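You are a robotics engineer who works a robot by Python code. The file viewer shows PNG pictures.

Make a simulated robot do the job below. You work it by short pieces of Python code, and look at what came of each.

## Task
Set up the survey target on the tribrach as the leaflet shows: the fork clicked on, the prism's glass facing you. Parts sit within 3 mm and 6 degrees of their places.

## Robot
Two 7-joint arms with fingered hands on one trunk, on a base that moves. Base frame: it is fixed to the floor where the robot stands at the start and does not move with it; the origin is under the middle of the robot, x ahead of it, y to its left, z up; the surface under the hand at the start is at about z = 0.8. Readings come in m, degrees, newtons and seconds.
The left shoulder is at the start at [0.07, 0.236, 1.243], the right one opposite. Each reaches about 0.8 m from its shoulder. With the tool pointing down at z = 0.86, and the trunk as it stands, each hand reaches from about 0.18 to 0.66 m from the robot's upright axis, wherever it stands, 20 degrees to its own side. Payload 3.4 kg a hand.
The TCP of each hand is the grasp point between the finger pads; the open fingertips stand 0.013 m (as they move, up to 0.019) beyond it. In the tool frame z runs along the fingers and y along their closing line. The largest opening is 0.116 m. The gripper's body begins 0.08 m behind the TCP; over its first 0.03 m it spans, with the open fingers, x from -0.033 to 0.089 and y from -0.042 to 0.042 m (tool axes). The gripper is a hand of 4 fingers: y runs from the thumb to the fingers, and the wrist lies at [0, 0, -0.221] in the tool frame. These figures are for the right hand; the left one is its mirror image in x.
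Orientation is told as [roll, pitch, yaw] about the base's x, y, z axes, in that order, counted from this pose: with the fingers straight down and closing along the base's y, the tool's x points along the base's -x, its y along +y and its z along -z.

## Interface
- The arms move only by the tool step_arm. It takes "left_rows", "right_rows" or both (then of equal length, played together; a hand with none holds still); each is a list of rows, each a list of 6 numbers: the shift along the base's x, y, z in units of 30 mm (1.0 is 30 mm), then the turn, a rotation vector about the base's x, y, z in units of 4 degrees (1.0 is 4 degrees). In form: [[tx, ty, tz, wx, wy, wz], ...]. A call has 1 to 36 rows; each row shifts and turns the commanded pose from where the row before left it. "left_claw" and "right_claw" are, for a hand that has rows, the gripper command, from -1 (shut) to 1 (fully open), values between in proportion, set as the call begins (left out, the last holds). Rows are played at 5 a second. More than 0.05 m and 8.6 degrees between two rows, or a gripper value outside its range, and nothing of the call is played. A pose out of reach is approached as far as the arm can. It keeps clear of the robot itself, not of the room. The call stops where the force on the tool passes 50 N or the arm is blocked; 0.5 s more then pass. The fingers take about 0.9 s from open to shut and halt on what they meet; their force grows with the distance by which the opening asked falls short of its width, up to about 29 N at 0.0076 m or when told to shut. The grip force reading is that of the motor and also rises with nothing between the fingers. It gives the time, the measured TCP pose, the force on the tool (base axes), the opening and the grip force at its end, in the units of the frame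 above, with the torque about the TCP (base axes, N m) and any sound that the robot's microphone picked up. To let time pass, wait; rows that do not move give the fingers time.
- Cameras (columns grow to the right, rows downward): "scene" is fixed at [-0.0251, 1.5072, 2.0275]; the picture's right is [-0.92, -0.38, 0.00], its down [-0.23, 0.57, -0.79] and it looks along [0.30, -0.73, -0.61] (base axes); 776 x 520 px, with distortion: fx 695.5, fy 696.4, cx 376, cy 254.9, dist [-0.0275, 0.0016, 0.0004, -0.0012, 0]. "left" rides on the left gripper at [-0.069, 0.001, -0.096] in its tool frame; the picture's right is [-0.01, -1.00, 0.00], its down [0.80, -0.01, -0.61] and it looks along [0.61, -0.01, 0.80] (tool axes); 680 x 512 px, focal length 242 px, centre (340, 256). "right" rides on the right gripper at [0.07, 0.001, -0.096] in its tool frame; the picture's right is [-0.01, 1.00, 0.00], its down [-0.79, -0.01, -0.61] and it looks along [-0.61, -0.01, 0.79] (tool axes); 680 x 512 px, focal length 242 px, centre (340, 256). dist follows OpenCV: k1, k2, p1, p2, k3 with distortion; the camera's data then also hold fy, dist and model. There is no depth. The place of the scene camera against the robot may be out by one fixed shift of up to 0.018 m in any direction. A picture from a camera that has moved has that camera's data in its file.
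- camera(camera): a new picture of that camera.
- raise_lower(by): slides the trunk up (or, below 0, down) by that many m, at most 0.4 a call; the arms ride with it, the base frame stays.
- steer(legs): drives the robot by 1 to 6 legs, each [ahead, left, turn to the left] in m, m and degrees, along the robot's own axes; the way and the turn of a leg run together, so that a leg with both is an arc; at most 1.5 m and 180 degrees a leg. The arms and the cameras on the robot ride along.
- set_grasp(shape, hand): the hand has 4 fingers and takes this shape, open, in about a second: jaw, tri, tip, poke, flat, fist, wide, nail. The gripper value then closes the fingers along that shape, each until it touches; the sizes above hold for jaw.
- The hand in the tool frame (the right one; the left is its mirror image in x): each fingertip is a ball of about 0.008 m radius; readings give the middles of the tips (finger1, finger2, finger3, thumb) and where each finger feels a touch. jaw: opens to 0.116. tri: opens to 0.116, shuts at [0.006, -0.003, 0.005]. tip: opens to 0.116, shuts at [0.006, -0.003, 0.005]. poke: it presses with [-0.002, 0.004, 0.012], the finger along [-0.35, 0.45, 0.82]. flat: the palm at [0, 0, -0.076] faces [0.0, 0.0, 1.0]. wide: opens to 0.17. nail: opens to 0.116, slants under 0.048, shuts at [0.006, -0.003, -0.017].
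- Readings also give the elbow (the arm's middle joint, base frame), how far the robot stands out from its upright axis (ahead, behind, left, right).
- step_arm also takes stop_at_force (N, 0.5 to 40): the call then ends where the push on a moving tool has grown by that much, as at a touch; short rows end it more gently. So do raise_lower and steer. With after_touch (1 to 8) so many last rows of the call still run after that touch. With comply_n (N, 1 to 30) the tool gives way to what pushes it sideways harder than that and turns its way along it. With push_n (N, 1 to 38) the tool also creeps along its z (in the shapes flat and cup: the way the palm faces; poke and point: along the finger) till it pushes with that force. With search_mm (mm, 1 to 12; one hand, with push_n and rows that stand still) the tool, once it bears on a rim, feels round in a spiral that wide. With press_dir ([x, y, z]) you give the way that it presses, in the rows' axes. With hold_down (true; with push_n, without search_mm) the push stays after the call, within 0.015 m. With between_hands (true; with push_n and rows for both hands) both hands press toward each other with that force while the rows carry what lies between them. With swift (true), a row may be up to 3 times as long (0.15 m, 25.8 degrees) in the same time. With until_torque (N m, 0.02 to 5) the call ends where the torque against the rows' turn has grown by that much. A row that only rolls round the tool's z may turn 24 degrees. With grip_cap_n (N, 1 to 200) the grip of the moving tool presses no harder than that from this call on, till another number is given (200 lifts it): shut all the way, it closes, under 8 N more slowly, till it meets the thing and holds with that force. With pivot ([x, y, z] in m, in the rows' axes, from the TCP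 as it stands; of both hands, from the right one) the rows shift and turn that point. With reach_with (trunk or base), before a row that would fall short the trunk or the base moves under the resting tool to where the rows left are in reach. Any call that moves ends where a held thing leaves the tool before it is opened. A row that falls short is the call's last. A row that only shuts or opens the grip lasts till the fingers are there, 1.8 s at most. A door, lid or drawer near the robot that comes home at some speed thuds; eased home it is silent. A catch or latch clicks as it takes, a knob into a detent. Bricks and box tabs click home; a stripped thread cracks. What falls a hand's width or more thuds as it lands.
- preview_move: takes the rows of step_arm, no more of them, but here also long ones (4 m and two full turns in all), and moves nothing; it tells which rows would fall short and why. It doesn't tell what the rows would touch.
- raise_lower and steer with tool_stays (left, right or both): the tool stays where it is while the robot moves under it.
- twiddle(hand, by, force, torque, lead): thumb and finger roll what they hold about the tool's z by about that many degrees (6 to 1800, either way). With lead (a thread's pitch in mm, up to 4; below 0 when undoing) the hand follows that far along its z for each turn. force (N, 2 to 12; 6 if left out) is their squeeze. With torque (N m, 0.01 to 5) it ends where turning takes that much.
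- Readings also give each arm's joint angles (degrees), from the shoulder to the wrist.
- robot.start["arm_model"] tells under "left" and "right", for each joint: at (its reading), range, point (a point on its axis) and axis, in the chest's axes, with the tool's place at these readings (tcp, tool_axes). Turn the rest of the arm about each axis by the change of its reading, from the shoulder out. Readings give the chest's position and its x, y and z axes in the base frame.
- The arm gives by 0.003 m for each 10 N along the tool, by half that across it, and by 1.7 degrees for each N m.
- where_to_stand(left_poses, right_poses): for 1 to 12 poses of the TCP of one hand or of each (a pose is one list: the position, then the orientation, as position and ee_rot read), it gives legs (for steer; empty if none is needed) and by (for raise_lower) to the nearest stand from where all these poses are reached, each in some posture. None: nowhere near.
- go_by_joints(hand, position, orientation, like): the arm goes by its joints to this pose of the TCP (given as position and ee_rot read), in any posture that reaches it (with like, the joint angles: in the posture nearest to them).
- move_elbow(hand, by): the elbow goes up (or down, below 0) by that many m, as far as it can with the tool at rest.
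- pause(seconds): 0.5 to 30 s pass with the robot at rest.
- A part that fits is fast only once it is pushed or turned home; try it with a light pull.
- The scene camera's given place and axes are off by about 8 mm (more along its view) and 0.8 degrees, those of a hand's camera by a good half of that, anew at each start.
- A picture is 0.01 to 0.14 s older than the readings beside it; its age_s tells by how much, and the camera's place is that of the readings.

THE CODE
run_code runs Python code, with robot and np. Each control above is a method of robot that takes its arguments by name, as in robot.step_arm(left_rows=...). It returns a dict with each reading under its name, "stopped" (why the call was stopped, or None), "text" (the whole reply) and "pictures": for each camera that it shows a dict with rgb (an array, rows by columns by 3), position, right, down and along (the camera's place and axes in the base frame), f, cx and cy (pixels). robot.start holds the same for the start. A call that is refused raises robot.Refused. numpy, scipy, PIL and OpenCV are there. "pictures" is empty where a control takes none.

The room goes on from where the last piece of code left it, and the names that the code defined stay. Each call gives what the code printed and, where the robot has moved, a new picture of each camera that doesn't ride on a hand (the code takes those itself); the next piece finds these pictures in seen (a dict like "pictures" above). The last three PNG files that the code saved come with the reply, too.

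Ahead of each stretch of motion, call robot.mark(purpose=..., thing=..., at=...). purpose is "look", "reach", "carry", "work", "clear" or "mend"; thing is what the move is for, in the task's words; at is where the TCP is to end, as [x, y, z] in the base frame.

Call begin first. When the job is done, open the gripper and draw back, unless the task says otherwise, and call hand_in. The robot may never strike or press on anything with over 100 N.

Request:
begin()

```text
The code runs in /workdir/runs/start0.
time_s: 0.0
left_position: [0.3467, 0.2219, 1.1319]
left_ee_rot: [0.0, 0.1, 0.0]
left_wrist_force: [-0.3, -0.6, 0.4]
left_torque: [0.01, -0.05, -0.01]
left_opening: 0.116
left_gripper_force: 0.0
left_shape: jaw
left_fingertips: [[-0.0191, 0.0661, 0.0055], [0.0194, 0.0657, 0.004], [0.0189, -0.0661, 0.0048], [-0.0193, -0.0653, 0.0045]]
left_joint angles: [97.6, 66.9, -74.5, 130.4, -72.8, 104.9, -23.7]
left_elbow: [0.2045, 0.4788, 1.2686]
right_position: [0.5548, -0.1309, 1.0944]
right_ee_rot: [0.1, 0.1, -0.1]
right_wrist_force: [0.4, -0.1, -0.7]
right_torque: [0.02, -0.02, -0.01]
right_opening: 0.1158
right_gripper_force: 0.1
right_shape: jaw
right_fingertips: [[0.019, 0.0658, 0.005], [-0.019, 0.0667, 0.005], [-0.0182, -0.0663, 0.0051], [0.0192, -0.0661, 0.005]]
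right_joint angles: [85.0, 24.1, -68.2, 73.3, -100.6, 107.3, 136.8]
right_elbow: [0.3267, -0.3232, 1.2297]
trunk travel left (down, up): [-0.75, 0.19]
robot x, y, heading: [-0.0001, 0.0024, 0.3]
stands out: [0.604, 0.263, 0.543, 0.398]
chest position: [0.0031, 0.0014, 1.2443]
chest axes: [[1.0, 0.0, -0.0028], [0.0, 1.0, -0.0006], [0.0028, 0.0006, 1.0]]
at 0 s; pictures: scene
```

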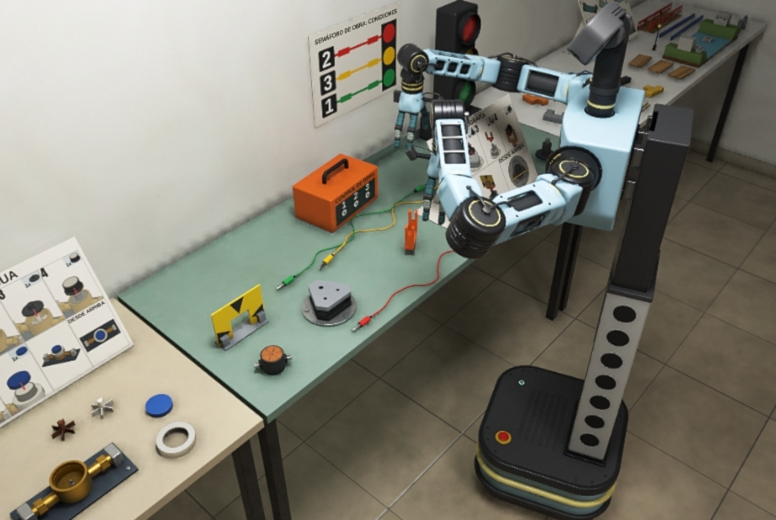

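```python
from PIL import Image
import json
print(robot.start.keys())
def save(p,name,scale=1,crop=None):
    im=Image.fromarray(p['rgb'])
    if crop: im=im.crop(crop)
    if scale!=1: im=im.resize((int(im.width*scale),int(im.height*scale)),Image.LANCZOS)
    im.save(name)
P0={}
for c in ['scene','left','right']:
    r=robot.camera(camera=c)
    P0[c]=r['pictures'][c]
    print(c,{k:v for k,v in P0[c].items() if k!='rgb'})
save(P0['scene'],'s.png',2)
save(P0['left'],'l.png',2)
save(P0['right'],'r.png',2)
print(robot.start['arm_model'])
```

```text
dict_keys(['stopped', 'text', 'time_s', 'left_position', 'left_ee_rot', 'left_wrist_force', 'left_torque', 'left_opening', 'left_gripper_force', 'left_shape', 'left_fingertips', 'left_joint angles', 'left_elbow', 'right_position', 'right_ee_rot', 'right_wrist_force', 'right_torque', 'right_opening', 'right_gripper_force', 'right_shape', 'right_fingertips', 'right_joint angles', 'right_elbow', 'trunk travel left (down, up)', 'robot x, y, heading', 'stands out', 'chest position', 'chest axes', 'pictures', 'arm_model'])
scene {'position': array([-0.0251,  1.5072,  2.0275]), 'right': array([-0.9241, -0.3822,  0.    ]), 'down': array([-0.235 ,  0.5681, -0.7887]), 'along': array([ 0.3015, -0.7288, -0.6147]), 'f': 695.5, 'cx': 376.0, 'cy': 254.9, 'fy': 696.4, 'dist': array([-0.0275,  0.0016,  0.0004, -0.0012,  0.    ]), 'model': 'radial', 'age_s': 0.066}
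left {'position': array([0.4158, 0.2235, 1.2279]), 'right': array([ 1.050e-02, -9.999e-01,  4.000e-04]), 'down': array([-0.7946, -0.0081,  0.607 ]), 'along': array([-0.607 , -0.0067, -0.7946]), 'f': 241.7, 'cx': 340.0, 'cy': 256.0, 'age_s': 0.075}
right {'position': array([ 0.4847, -0.1299,  1.1902]), 'right': array([9.200e-03, 9.999e-01, 6.000e-04]), 'down': array([ 0.7933, -0.0076,  0.6088]), 'along': array([ 0.6088, -0.0052, -0.7934]), 'f': 241.7, 'cx': 340.0, 'cy': 256.0, 'age_s': 0.079}
{'left': {'at': [97.59, 66.87, -74.5, 130.39, -72.82, 104.88, -23.73], 'range': [[-66.0, 170.0], [-23.0, 147.0], [-147.0, 147.0], [2.0, 144.0], [-164.0, 164.0], [-115.0, 115.0], [-172.0, 172.0]], 'point': [[0.0665, 0.1685, 0.0004], [0.0665, 0.2354, 0.0004], [0.0984, 0.3108, 0.0048], [0.197, 0.476, 0.0261], [0.259, 0.4032, 0.0594], [0.3393, 0.2207, 0.1126], [0.3395, 0.2207, 0.0576]], 'axis': [[0.0, -1.0, -0.0006], [-0.1349, -0.0006, 0.9909], [-0.3892, -0.9196, -0.0535], [0.3735, -0.1044, -0.9217], [-0.3891, 0.8844, -0.2578], [0.9148, 0.4039, 0.0045], [-0.0046, -0.0008, 1.0]], 'slides': [False, False, False, False, False, False, False], 'tcp': [0.3403, 0.2208, -0.1088], 'tool_axes': [[-1.0, -0.0015, -0.0046], [-0.0015, 1.0, 0.0008], [0.0046, 0.0008, -1.0]]}, 'right': {'at': [85.01, 24.12, -68.22, 73.33, -100.57, 107.3, 136.77], 'range': [[-66.0, 170.0], [-23.0, 147.0], [-147.0, 147.0], [2.0, 144.0], [-164.0, 164.0], [-115.0, 115.0], [-172.0, 172.0]], 'point': [[0.0665, -0.1699, 0.0002], [0.0665, -0.2368, 0.0001], [0.1411, -0.2703, -0.0062], [0.3269, -0.3243, -0.0112], [0.412, -0.275, 0.0132], [0.5467, -0.1317, 0.0756], [0.5471, -0.1316, 0.0206]], 'axis': [[0.0, -1.0, -0.0006], [-0.0841, 0.0006, -0.9965], [0.9095, -0.4086, -0.077], [-0.073, -0.3392, 0.9379], [0.653, 0.6945, 0.302], [-0.7276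, 0.686, -0.0042], [0.0064, 0.0007, -1.0]], 'slides': [False, False, False, False, False, False, False], 'tcp': [0.5481, -0.1315, -0.1458], 'tool_axes': [[-1.0, 0.0014, -0.0064], [0.0014, 1.0, 0.0007], [0.0064, 0.0007, -1.0]]}}
at 0 s; pictures: s.png, l.png, r.png
```

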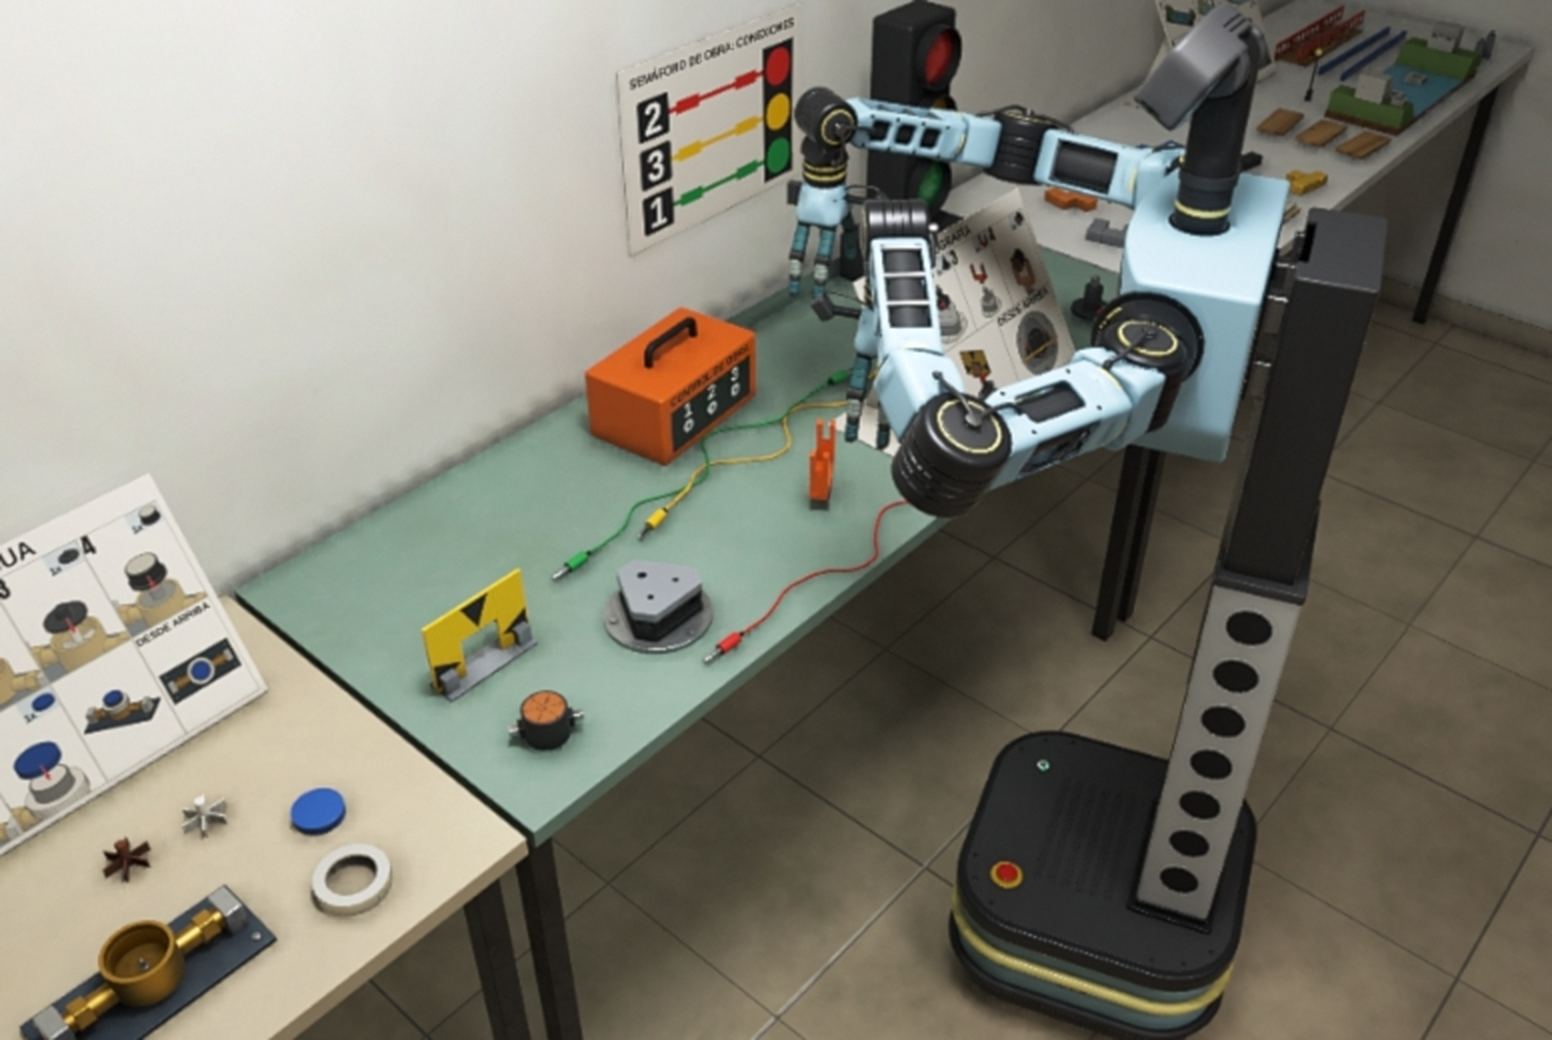

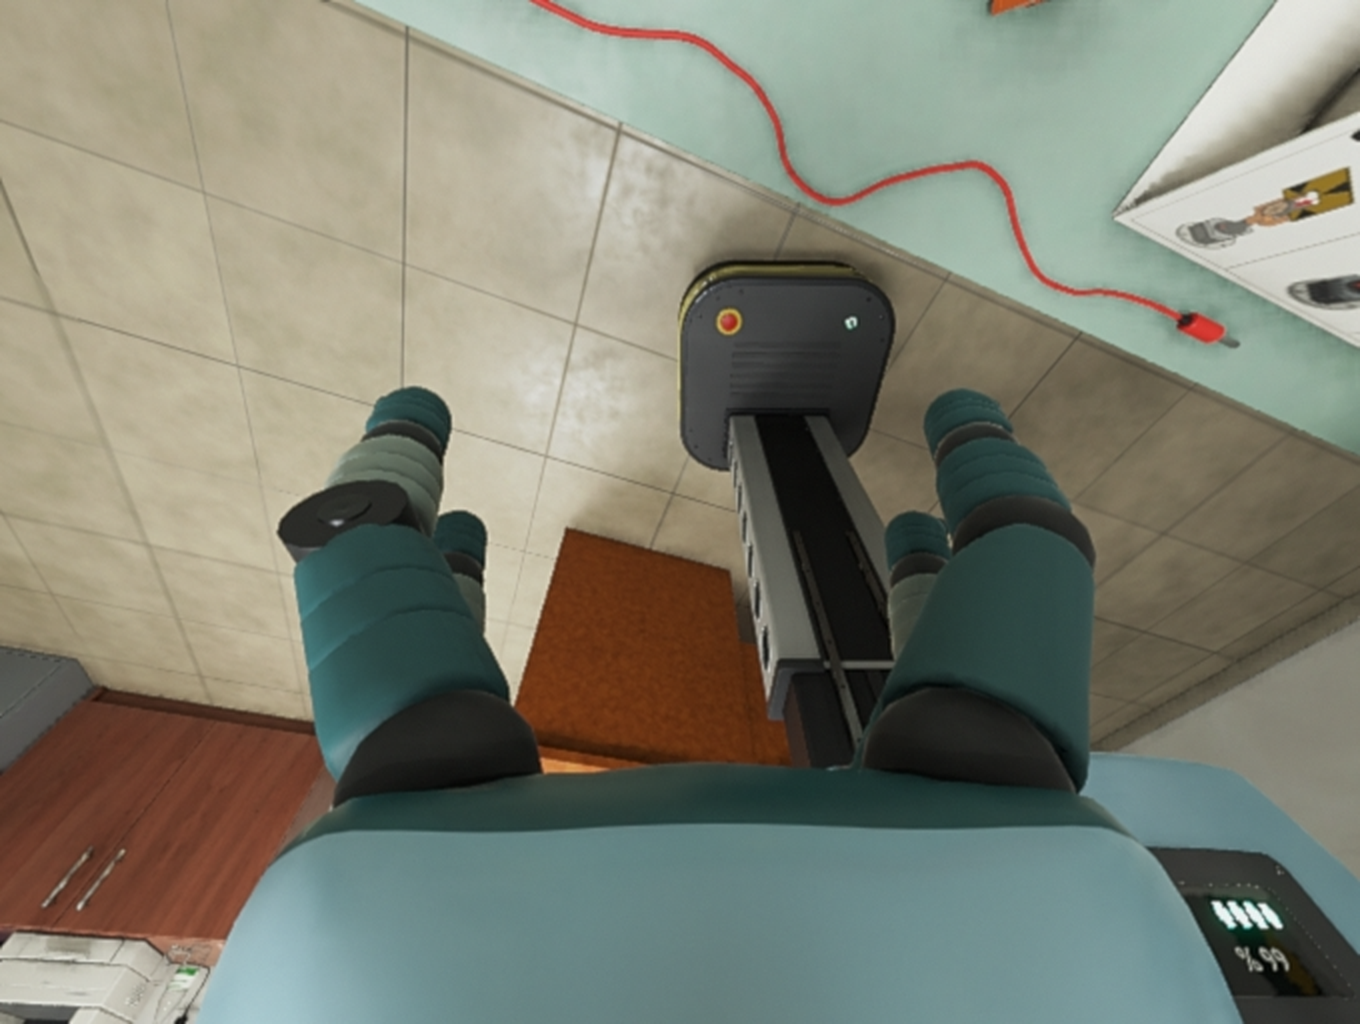

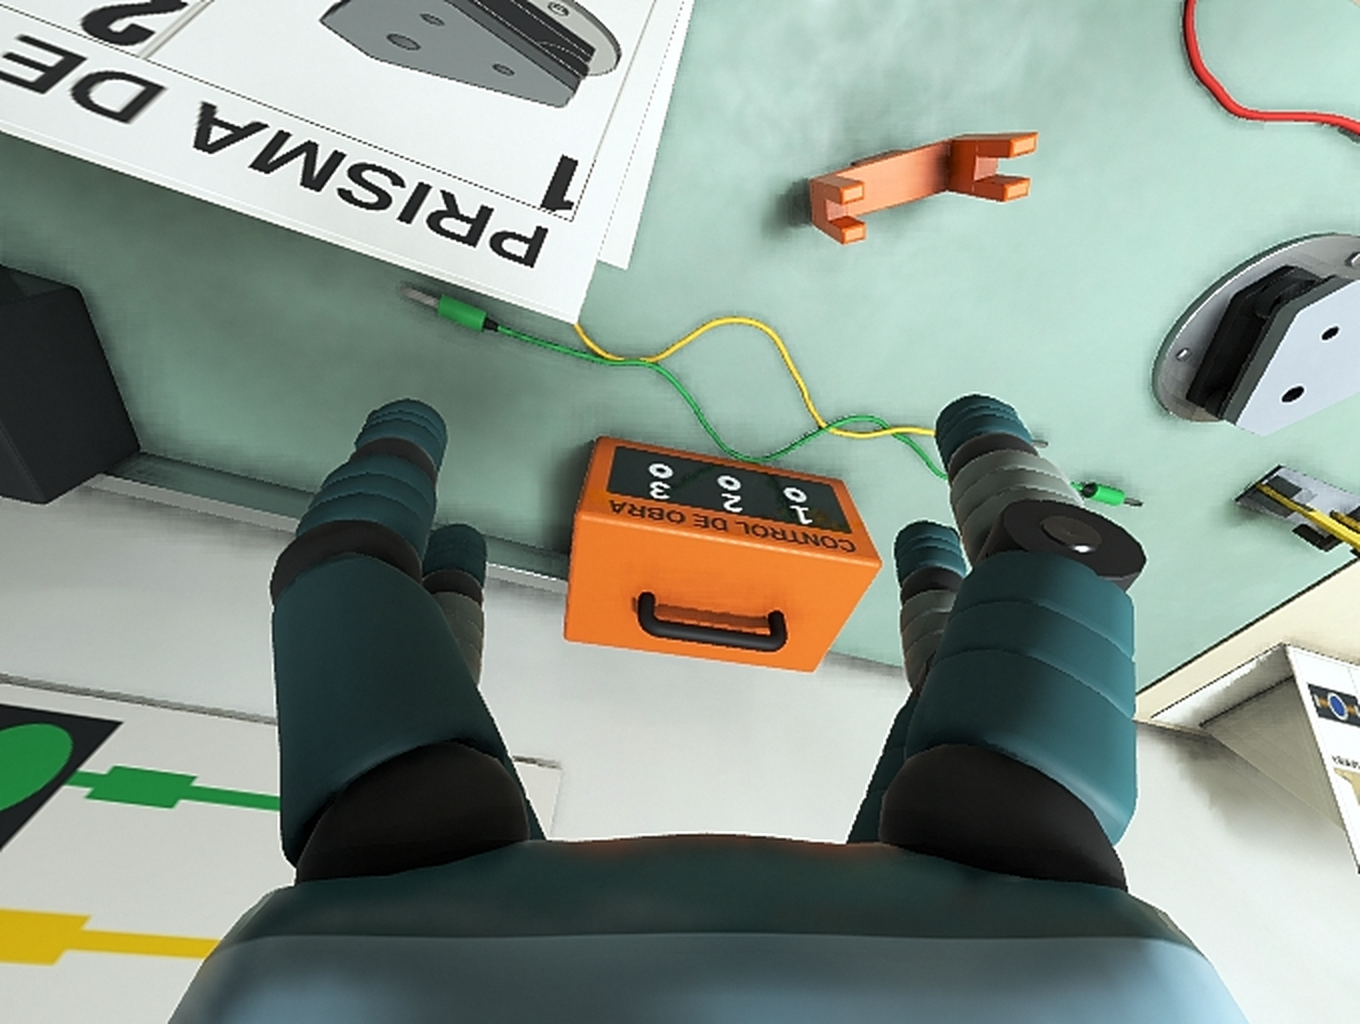

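```python
import cv2
from scipy.spatial.transform import Rotation as Rot
def Kd(p):
    K=np.array([[p['f'],0,p['cx']],[0,p.get('fy',p['f']),p['cy']],[0,0,1.]])
    d=np.array(p.get('dist',np.zeros(5)),float)
    return K,d
def Rc(p):
    M=np.array([p['right'],p['down'],p['along']],float)
    U,S,Vt=np.linalg.svd(M); return U@Vt
def ray(p,u,v):
    K,d=Kd(p)
    n=cv2.undistortPoints(np.array([[[u,v]]],float),K,d)[0,0]
    r=Rc(p).T@np.array([n[0],n[1],1.]); return r/np.linalg.norm(r)
def onz(p,u,v,z):
    r=ray(p,u,v); o=np.array(p['position']); return o+r*(z-o[2])/r[2]
def proj(p,X):
    K,d=Kd(p); X=np.atleast_2d(np.array(X,float))
    Xc=(X-np.array(p['position']))@Rc(p).T
    return cv2.projectPoints(Xc,np.zeros(3),np.zeros(3),K,d)[0].reshape(-1,2)
def tri(obs):
    A=np.zeros((3,3));b=np.zeros(3)
    for p,u,v in obs:
        r=ray(p,u,v);M=np.eye(3)-np.outer(r,r);A+=M;b+=M@np.array(p['position'])
    X=np.linalg.solve(A,b)
    return X,[np.round(proj(p,X)[0]-[u,v],1) for p,u,v in obs]
np.set_printoptions(precision=4,suppress=True)
S=P0['scene']
for n,(u,v,z) in dict(trib=(329,294,.85),tribb=(329,310,.8),prism=(273,365,.8),target=(243,335,.8),fork=(410,252,.8),carrier=(544,154,.8),tc1=(267,418,.8),tc2=(119,297,.8),te=(470,259,.8),lf1=(418,211,.8),lf2=(540,185,.8)).items():
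    print(n,onz(S,u,v,z))
save(S,'a.png',6,(410,80,590,240))
save(S,'b.png',6,(190,260,380,400))
save(S,'c.png',10,(380,190,450,270))
```

```text
trib [0.6015 0.3081 0.85  ]
tribb [0.6009 0.3143 0.8   ]
prism [0.6408 0.5406 0.8   ]
target [0.76   0.4802 0.8   ]
fork [0.4914 0.0018 0.8   ]
carrier [ 0.249  -0.7116  0.8   ]
tc1 [0.5755 0.6851 0.8   ]
tc2 [1.1413 0.4829 0.8   ]
te [ 0.3219 -0.033   0.8   ]
lf1 [ 0.5408 -0.2042  0.8   ]
lf2 [ 0.2193 -0.5022  0.8   ]
at 0 s; pictures: a.png, b.png, c.png
```

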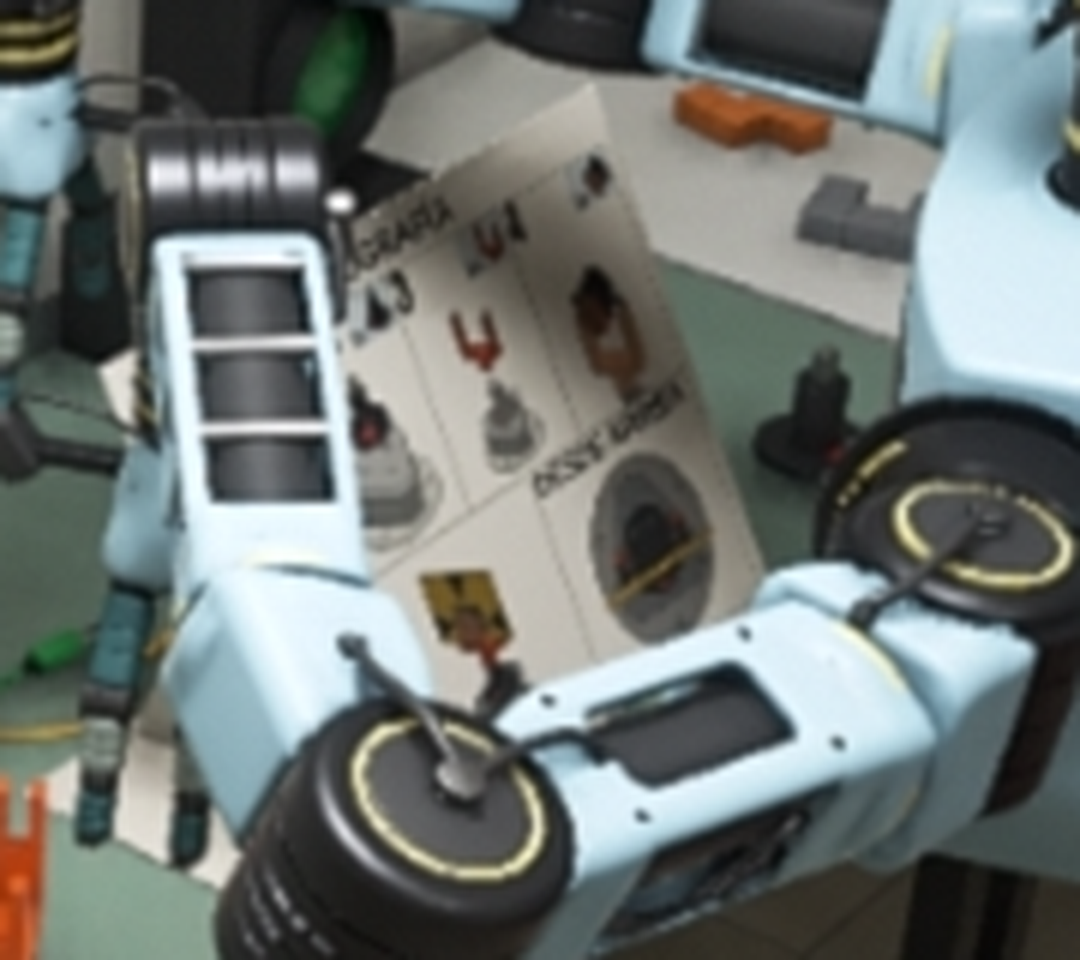

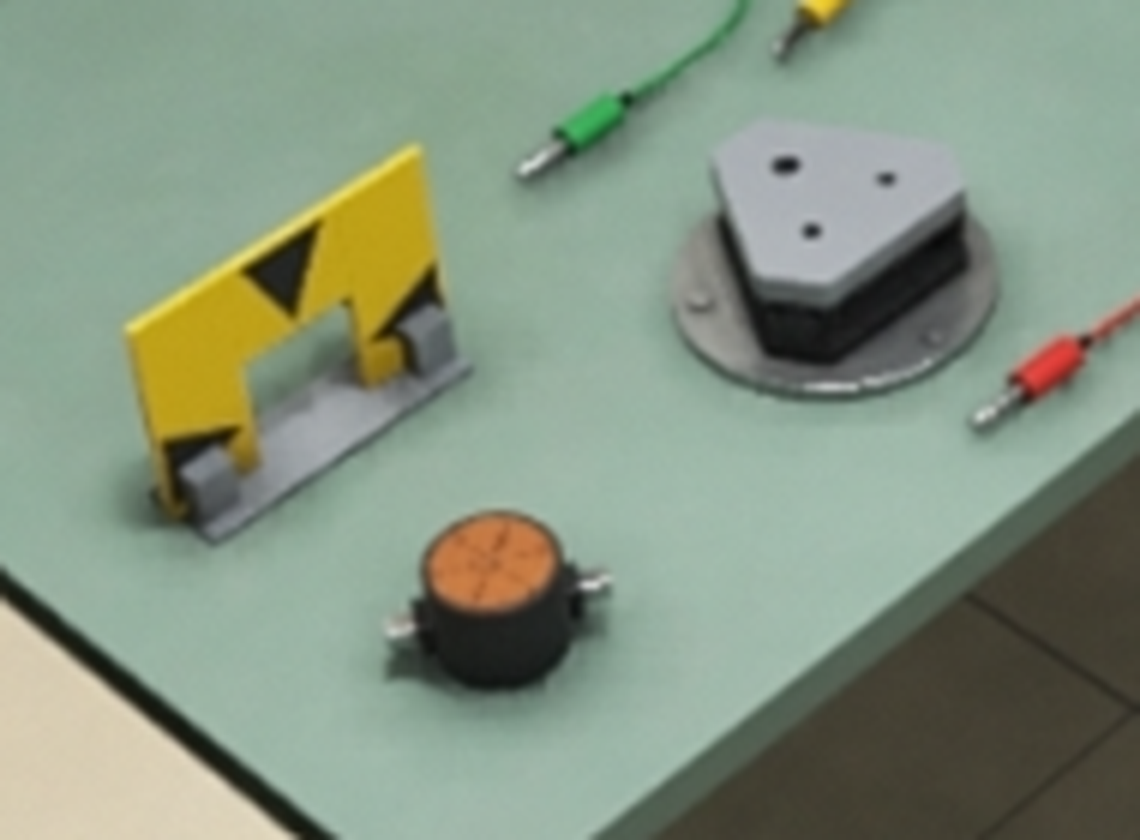

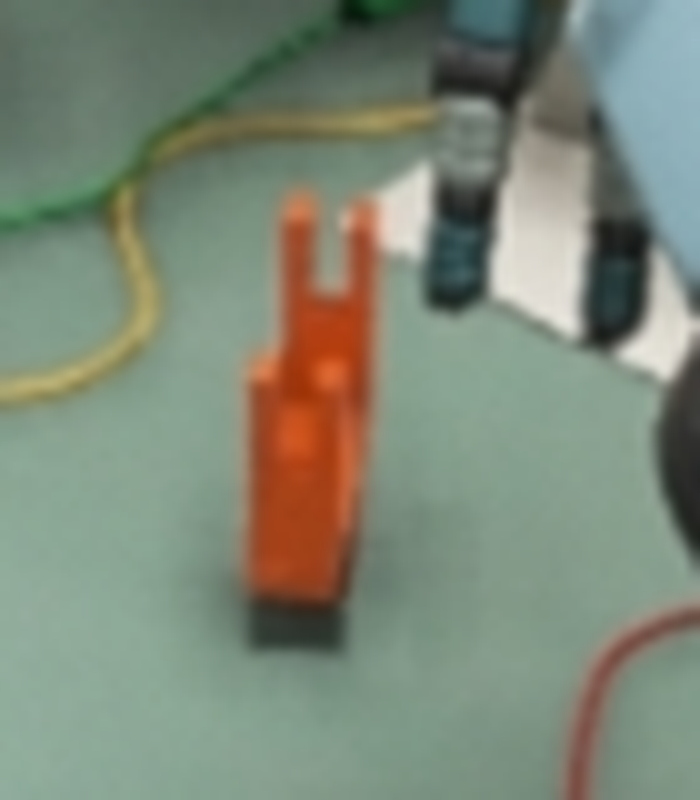

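```python
L=P0['left'];R=P0['right']
print('leaf front-left bottom',onz(L,1115/2,215/2,.8))
print('table edge',onz(L,330/2,0,.8),onz(L,1359/2,455/2,.8))
print('leaf top-left',tri([(S,410+100/6,80+368/6),(R,578/2,322/2)]))
print('leaf back-left',tri([(S,380+34.3,190+22),(R,628/2,268/2)]))
print('box',tri([(S,665/2,463/2),(R,845/2,478/2)]))
print('hole big',tri([(S,190+787/6,260+165/6),(R,1293/2,394/2)]))
print('hole sm',tri([(S,190+886/6,260+179/6),(R,1330/2,332/2)]))
print('green plug',tri([(S,190+520/6,260+175/6),(R,1141/2,503/2)]))
for z in (1.0,1.03,1.06): print(onz(S,410+590/6,80+85/6,z))
print('fork tops')
print(tri([(S,380+30,190+20),(R,852/2,236/2)]))
print(tri([(S,380+36.5,190+20.5),(R,850/2,196/2)]))
print(tri([(S,380+26.3,190+36.5),(R,1017/2,186/2)]))
print(tri([(S,380+33,190+37.3),(R,1022/2,143/2)]))
```

```text
leaf front-left bottom [ 0.3757 -0.107   0.8   ]
table edge [0.4834 0.4395 0.8   ] [ 0.1694 -0.4736  0.8   ]
leaf top-left (array([ 0.5121, -0.1536,  1.078 ]), [array([-1.5, -0.5]), array([ -2.7, -11. ])])
leaf back-left (array([ 0.5477, -0.1679,  0.8193]), [array([-2.2, -0.5]), array([-1.3, -5.5])])
box (array([0.7303, 0.0193, 0.8192]), [array([-0.3, -0.2]), array([ 0. , -0.6])])
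hole big (array([0.6281, 0.3056, 0.8641]), [array([-1.3, -0.9]), array([ 0.5, -2.9])])
hole sm (array([0.585 , 0.2977, 0.8637]), [array([-1.3, -0.7]), array([ 0.7, -3.1])])
green plug (array([0.7603, 0.3082, 0.817 ]), [array([-0.9, -0.8]), array([ 0.1, -1.7])])
[ 0.4015 -0.7122  1.    ]
[ 0.3891 -0.6474  1.03  ]
[ 0.3766 -0.5826  1.06  ]
fork tops
(array([ 0.5179, -0.0447,  0.9118]), [array([-1.9, -0.5]), array([-0.3, -6.4])])
(array([ 0.5005, -0.0493,  0.9115]), [array([-2.1, -0.5]), array([-0.4, -7.5])])
(array([0.4992, 0.0315, 0.9092]), [array([-1.5, -0.4]), array([ 0.4, -5.3])])
(array([0.4819, 0.0273, 0.9083]), [array([-1.8, -0.4]), array([ 0.6, -6.8])])
at 0 s; pictures: none, as the robot has not moved
```

```python
from scipy.spatial.transform import Slerp
from scipy.interpolate import PchipInterpolator
R0=np.diag([-1.,1,-1])
def RM(rpy): return Rot.from_euler('xyz',rpy,degrees=True).as_matrix()@R0
def RPY(M): return Rot.from_matrix(M@R0.T).as_euler('xyz',degrees=True)
ST=dict(robot.start)
def upd(r):
    global ST
    ST={**ST,**{k:v for k,v in r.items() if k!='pictures'}}
    return r
def pose(h): return np.array(ST[h+'_position'],float),RM(ST[h+'_ee_rot'])
def mkrows(h,wps,n=None,vmax=0.035,wmax=7.0,start=None,ease=True):
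    p0,M0=start if start is not None else pose(h)
    Ps=[p0];Ms=[M0]
    for p,M in wps:
        Ps.append(np.array(p,float))
        Ms.append(Ms[-1] if M is None else (RM(M) if np.ndim(M)==1 else M))
    Ps=np.array(Ps);Rs=Rot.from_matrix(np.array(Ms))
    seg=[max(np.linalg.norm(Ps[i+1]-Ps[i])/vmax,np.degrees((Rs[i+1]*Rs[i].inv()).magnitude())/wmax,1e-3) for i in range(len(Ps)-1)]
    s=np.r_[0,np.cumsum(seg)]
    if n is None: n=max(2,int(np.ceil(s[-1]*1.1+(1.5 if ease else 0))))
    w=np.ones(n)
    if ease and n>=4: w[0]=w[-1]=.45; w[1]=w[-2]=.85
    t=np.r_[0,np.cumsum(w)]/w.sum()*s[-1]; t[-1]=s[-1]
    PP=PchipInterpolator(s,Ps)(t) if len(Ps)>2 else Ps[0]+np.outer(t/s[-1],Ps[1]-Ps[0])
    RR=Slerp(s,Rs)(np.clip(t,0,s[-1]))
    return [list(map(float,np.r_[(PP[i+1]-PP[i])/.03,np.degrees((RR[i+1]*RR[i].inv()).as_rotvec())/4])) for i in range(n)]
def show(r,h):
    print('t',r.get('time_s'),'stopped',r.get('stopped'))
    for k in ['position','ee_rot','wrist_force','torque','opening','gripper_force','joint angles','elbow']:
        print(' ',k,r.get(h+'_'+k))
    for k in r:
        if k not in robot.start: print('  *',k,r[k])
def go(h,wps,claw=None,n=None,vmax=.035,wmax=7.,ease=True,**kw):
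    rows=mkrows(h,wps,n,vmax,wmax,ease=ease)
    a={h+'_rows':rows}
    if claw is not None: a[h+'_claw']=claw
    r=upd(robot.step_arm(**a,**kw)); show(r,h); return r
def prev(h,wps,**kw):
    rows=mkrows(h,wps,**kw); r=robot.preview_move(**{h+'_rows':rows}); print(len(rows),r['text']); return r
PICS=[]
def snap(c,name=None,scale=2,crop=None):
    r=upd(robot.camera(camera=c)); p=r['pictures'][c]; p['cam']=c
    if c!='scene': p['tcp'],p['M']=pose(c)
    p['base']=ST['robot x, y, heading']
    PICS.append(p); print('pic',len(PICS)-1,c)
    if name: save(p,name,scale,crop)
    return p
for c in ['scene','left','right']:
    P0[c]['cam']=c
    if c!='scene': P0[c]['tcp'],P0[c]['M']=pose(c)
    PICS.append(P0[c])
prev('right',[([0.53,-0.14,1.13],[0,-8,-3]),([0.42,-0.2,1.15],[0,-15,-12]),([0.30,-0.34,1.12],[0,-20,-20])])
prev('right',[([0.53,-0.14,1.13],[0,-8,-3]),([0.42,-0.2,1.15],[0,-15,-12]),([0.30,-0.34,1.12],[0,-20,-20]),([0.25,-0.6,1.06],[0,-10,-30]),([0.25,-0.7,0.9],[0,0,-40])])
```

```text
13 right hand would fall short: row 10, 11, 12, 13 (row 10: joint 4 at its end (1 is at the shoulder); short by 0.006 m and 0.0 degrees; the last pose is in reach with the trunk moved by -0.1 m; with reach_with the robot looks for a place from which the rows are in reach)
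right fingertips at the last pose, as now bent (base frame): [[0.306, -0.272, 1.109], [0.339, -0.285, 1.122], [0.294, -0.409, 1.123], [0.261, -0.396, 1.11]]
28 right hand would fall short: row 10, 11, 12, 13 (row 10: joint 4 at its end (1 is at the shoulder); short by 0.016 m and 1.0 degrees; another posture of the arm reaches the last pose; with reach_with the robot looks for a place from which the rows are in reach)
right fingertips at the last pose, as now bent (base frame): [[0.276, -0.637, 0.895], [0.305, -0.662, 0.896], [0.22, -0.763, 0.896], [0.191, -0.738, 0.896]]
at 0 s; pictures: scene
```

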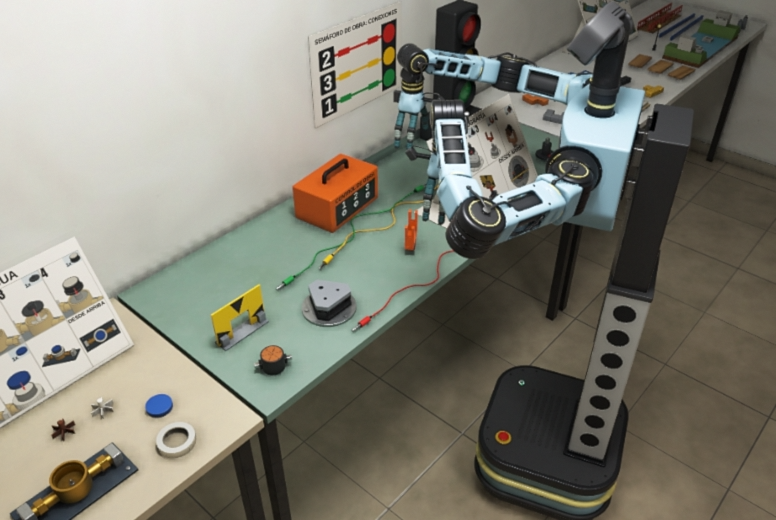

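```python
for w in [
 [([0.53,-0.14,1.125],[0,-5,-3]),([0.42,-0.22,1.13],[0,-6,-12]),([0.30,-0.38,1.10],[0,-6,-20])],
 [([0.53,-0.14,1.125],[0,-5,-3]),([0.42,-0.22,1.13],[0,-6,-12]),([0.30,-0.38,1.10],[0,-6,-20]),([0.22,-0.62,1.0],[0,0,-40]),([0.25,-0.7,0.88],[0,0,-60])],
 [([0.53,-0.14,1.125],[0,-5,-3]),([0.42,-0.22,1.13],[0,-6,-12]),([0.30,-0.38,1.10],[0,-6,-20]),([0.22,-0.62,1.0],[0,0,-20]),([0.25,-0.7,0.88],[0,0,-20])]]:
    prev('right',w)
```

```text
14 every row is in reach
right fingertips at the last pose, as now bent (base frame): [[0.304, -0.312, 1.093], [0.339, -0.325, 1.097], [0.294, -0.449, 1.098], [0.258, -0.436, 1.093]]
27 every row is in reach
right fingertips at the last pose, as now bent (base frame): [[0.296, -0.65, 0.875], [0.315, -0.683, 0.875], [0.201, -0.749, 0.876], [0.182, -0.716, 0.876]]
27 every row is in reach
right fingertips at the last pose, as now bent (base frame): [[0.253, -0.631, 0.875], [0.289, -0.644, 0.875], [0.244, -0.768, 0.876], [0.208, -0.755, 0.876]]
at 0 s; pictures: scene
```

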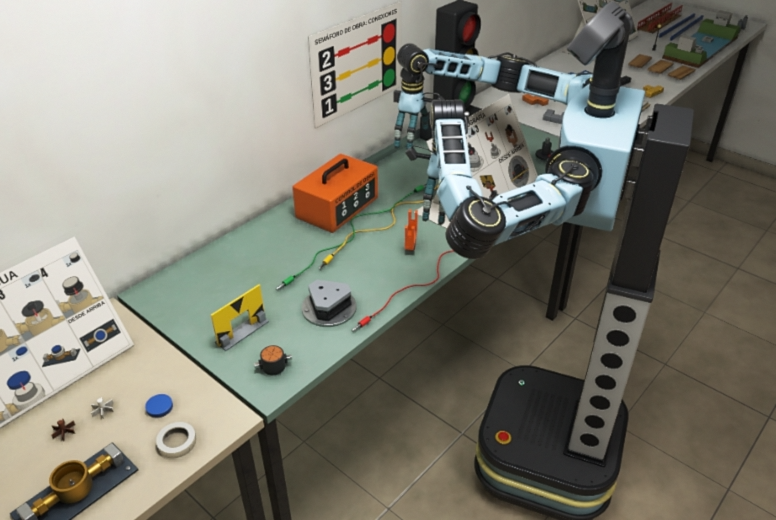

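```python
w=[([0.545,-0.135,1.127],[0,-5,-2]),([0.42,-0.22,1.133],[0,-6,-12]),([0.30,-0.38,1.10],[0,-6,-20])]
r=prev('right',w)
if 'every row' in r['text']:
    robot.mark(purpose='reach',thing='carrier (reading the leaflet on the way)',at=[0.30,-0.38,1.10])
    go('right',w)
    p=snap('right')
    Image.fromarray(p['rgb'][::-1,::-1]).resize((1700,1280),Image.LANCZOS).save('r.png')
```

```text
14 every row is in reach
right fingertips at the last pose, as now bent (base frame): [[0.304, -0.312, 1.093], [0.339, -0.325, 1.097], [0.294, -0.449, 1.098], [0.258, -0.436, 1.094]]
t 4.0 stopped None
  position [0.2985, -0.3789, 1.1011]
  ee_rot [-0.2, -6.3, -20.1]
  wrist_force [-0.8, -0.2, 0.1]
  torque [0.0, 0.0, 0.0]
  opening 0.1158
  gripper_force 0.1
  joint angles [88.5, 108.8, -70.4, 139.2, -80.9, 97.4, 141.2]
  elbow [0.0087, -0.5042, 1.2515]
  * right joints allow a turn about the tool's z of [30.0, -310.0]
pic 3 right
at 4 s; pictures: scene, r.png
```

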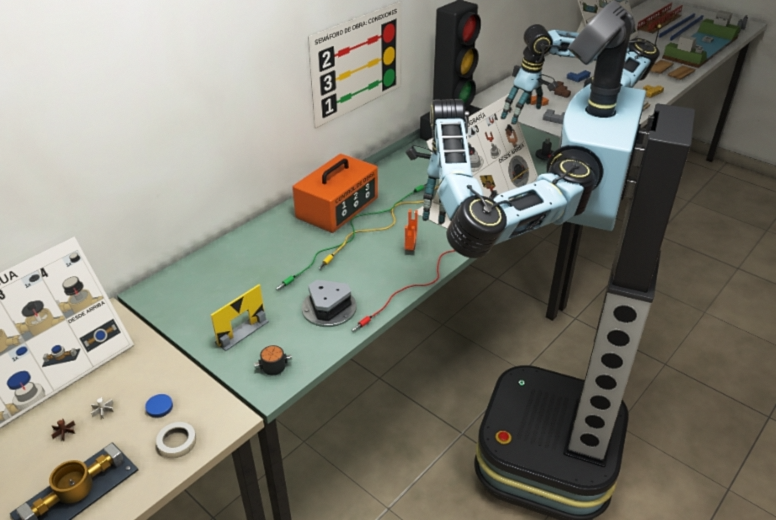

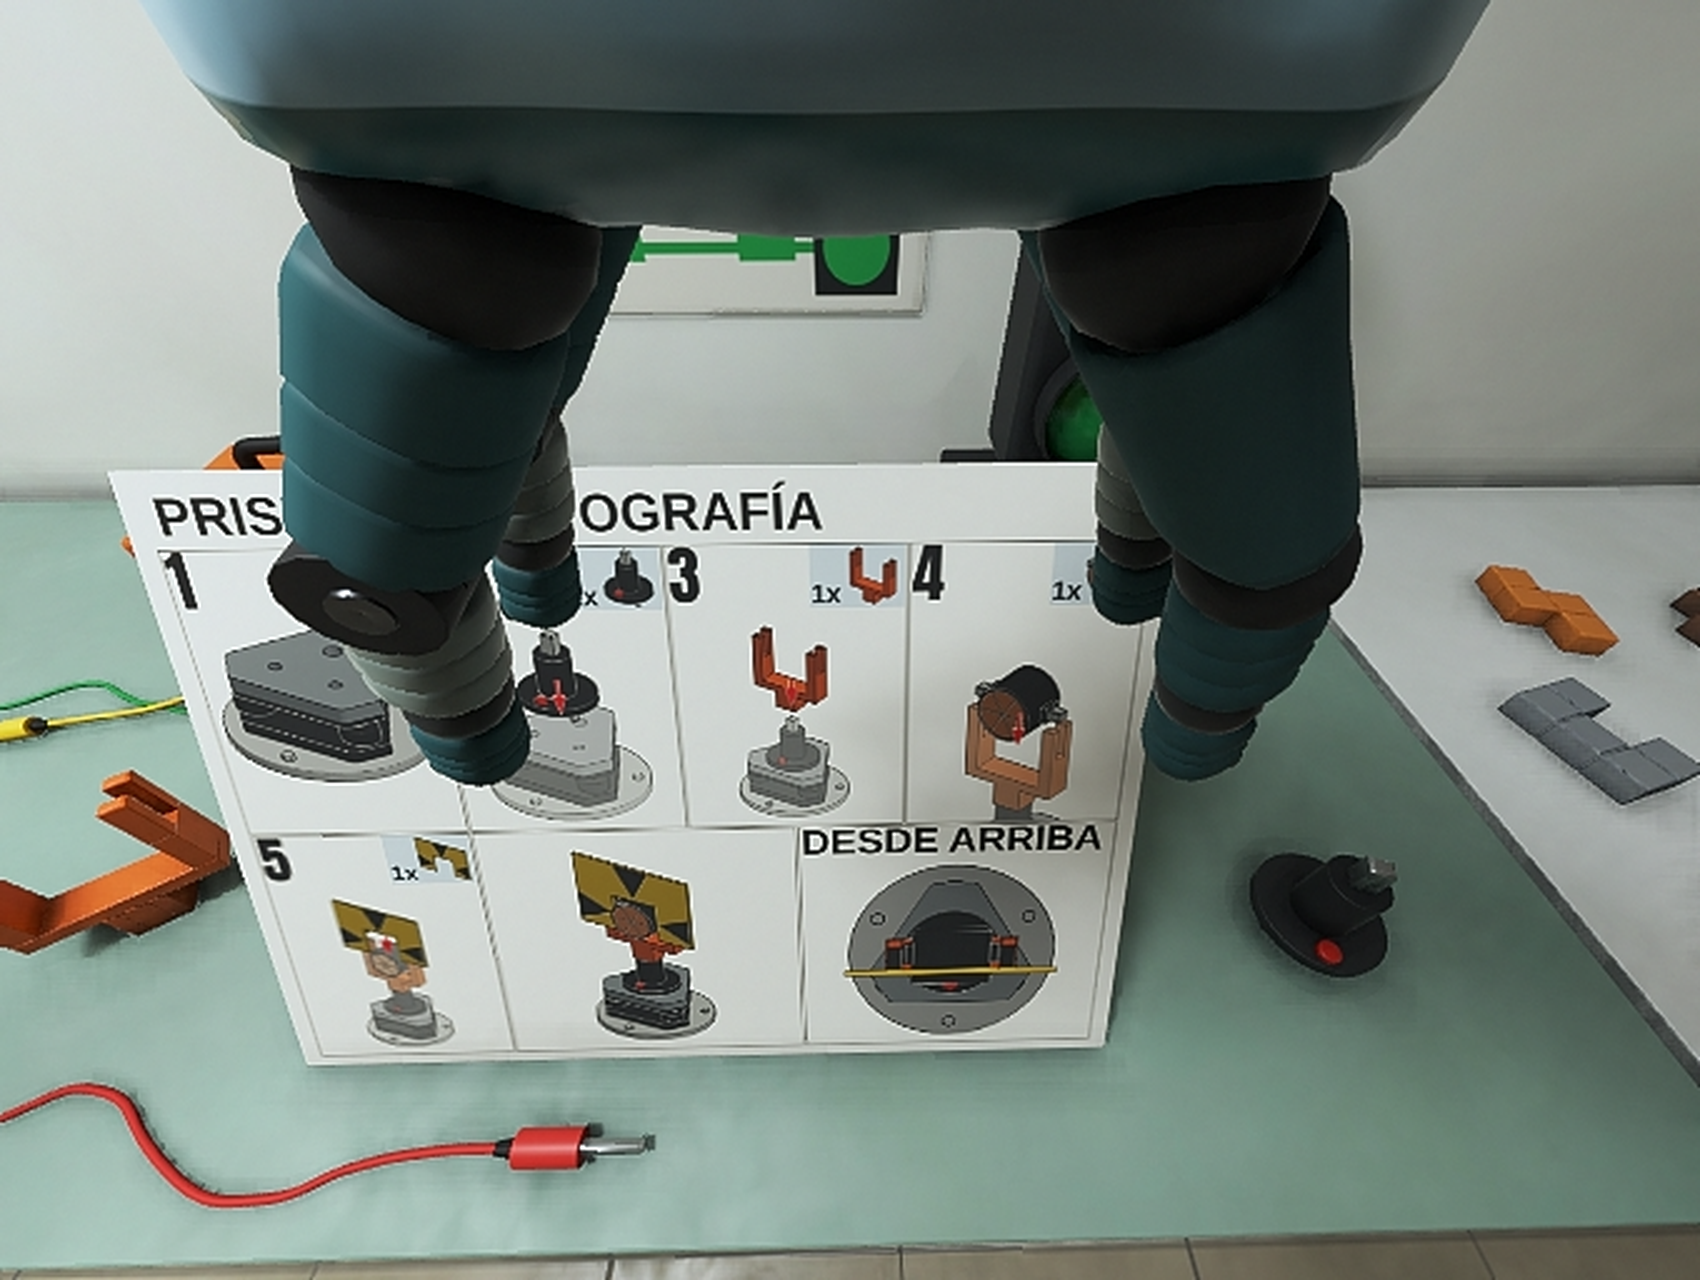

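```python
def avg(c,n=6):
    p=snap(c); acc=p['rgb'].astype(float)
    for i in range(n-1): acc+=robot.camera(camera=c)['pictures'][c]['rgb']
    p['rgb']=(acc/n).round().astype(np.uint8); return p
p=avg('right')
print(np.abs(p['rgb'].astype(int)-PICS[3]['rgb']).mean())
F=Image.fromarray(p['rgb'][::-1,::-1])
F.crop((190,210,470,340)).resize((1960,910),Image.BICUBIC).save('a.png')
F.crop((100,325,450,425)).resize((2100,600),Image.BICUBIC).save('b.png')
F.crop((320,330,440,420)).resize((1440,1080),Image.BICUBIC).save('c.png')
```

```text
pic 4 right
1.924609375
at 4 s; pictures: a.png, c.png
```

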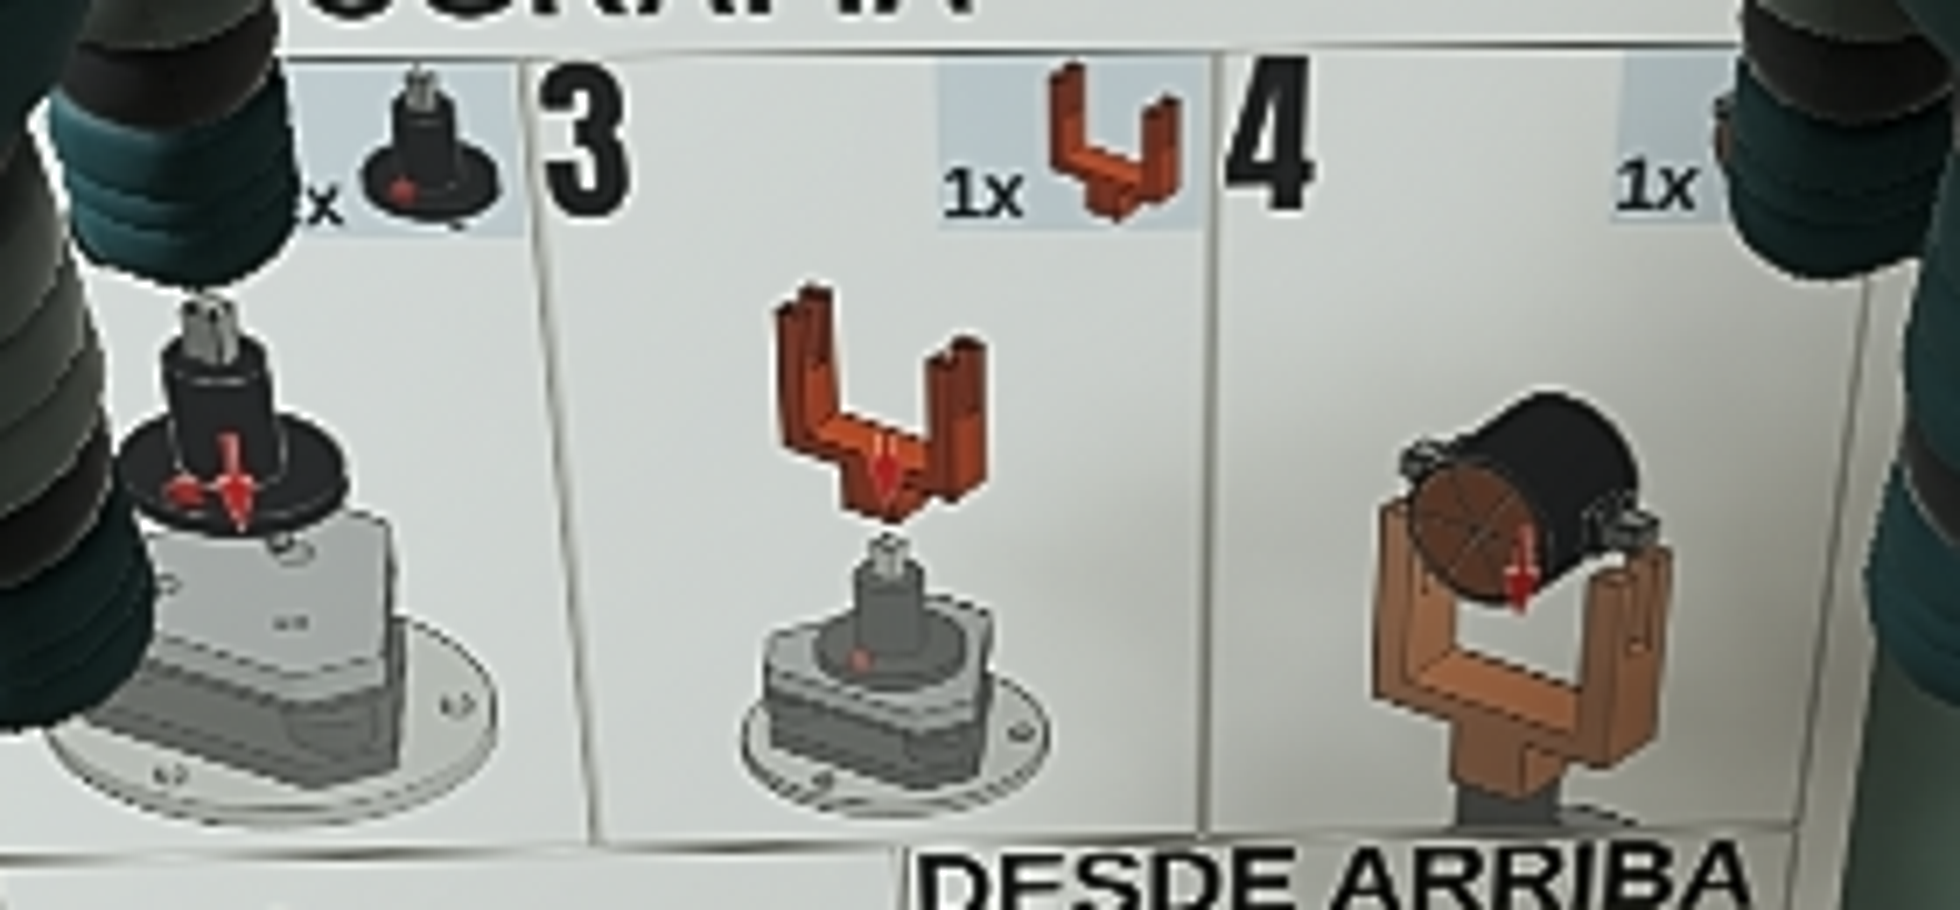

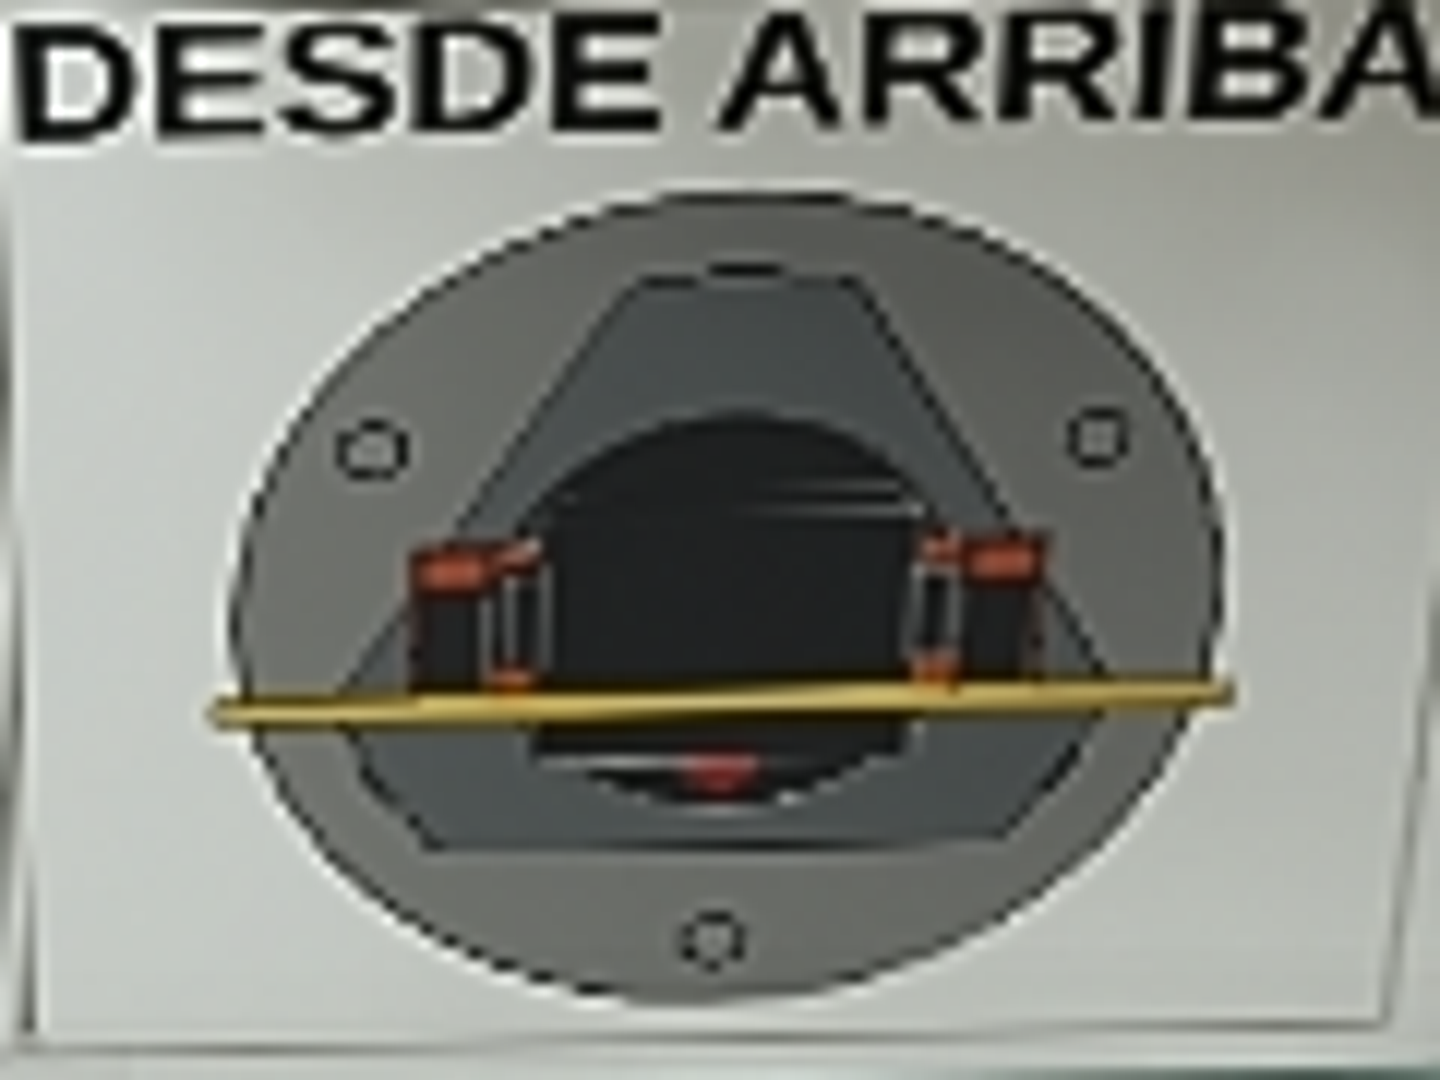

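```python
F.crop((120,330,300,425)).resize((1800,950),Image.BICUBIC).save('a.png')
F.crop((490,330,570,400)).resize((1120,980),Image.BICUBIC).save('b.png')
Image.fromarray(R['rgb']).crop((600,215,680,295)).resize((1120,1120),Image.BICUBIC).save('c.png')
```

```text
at 4 s; pictures: a.png, b.png, c.png
```

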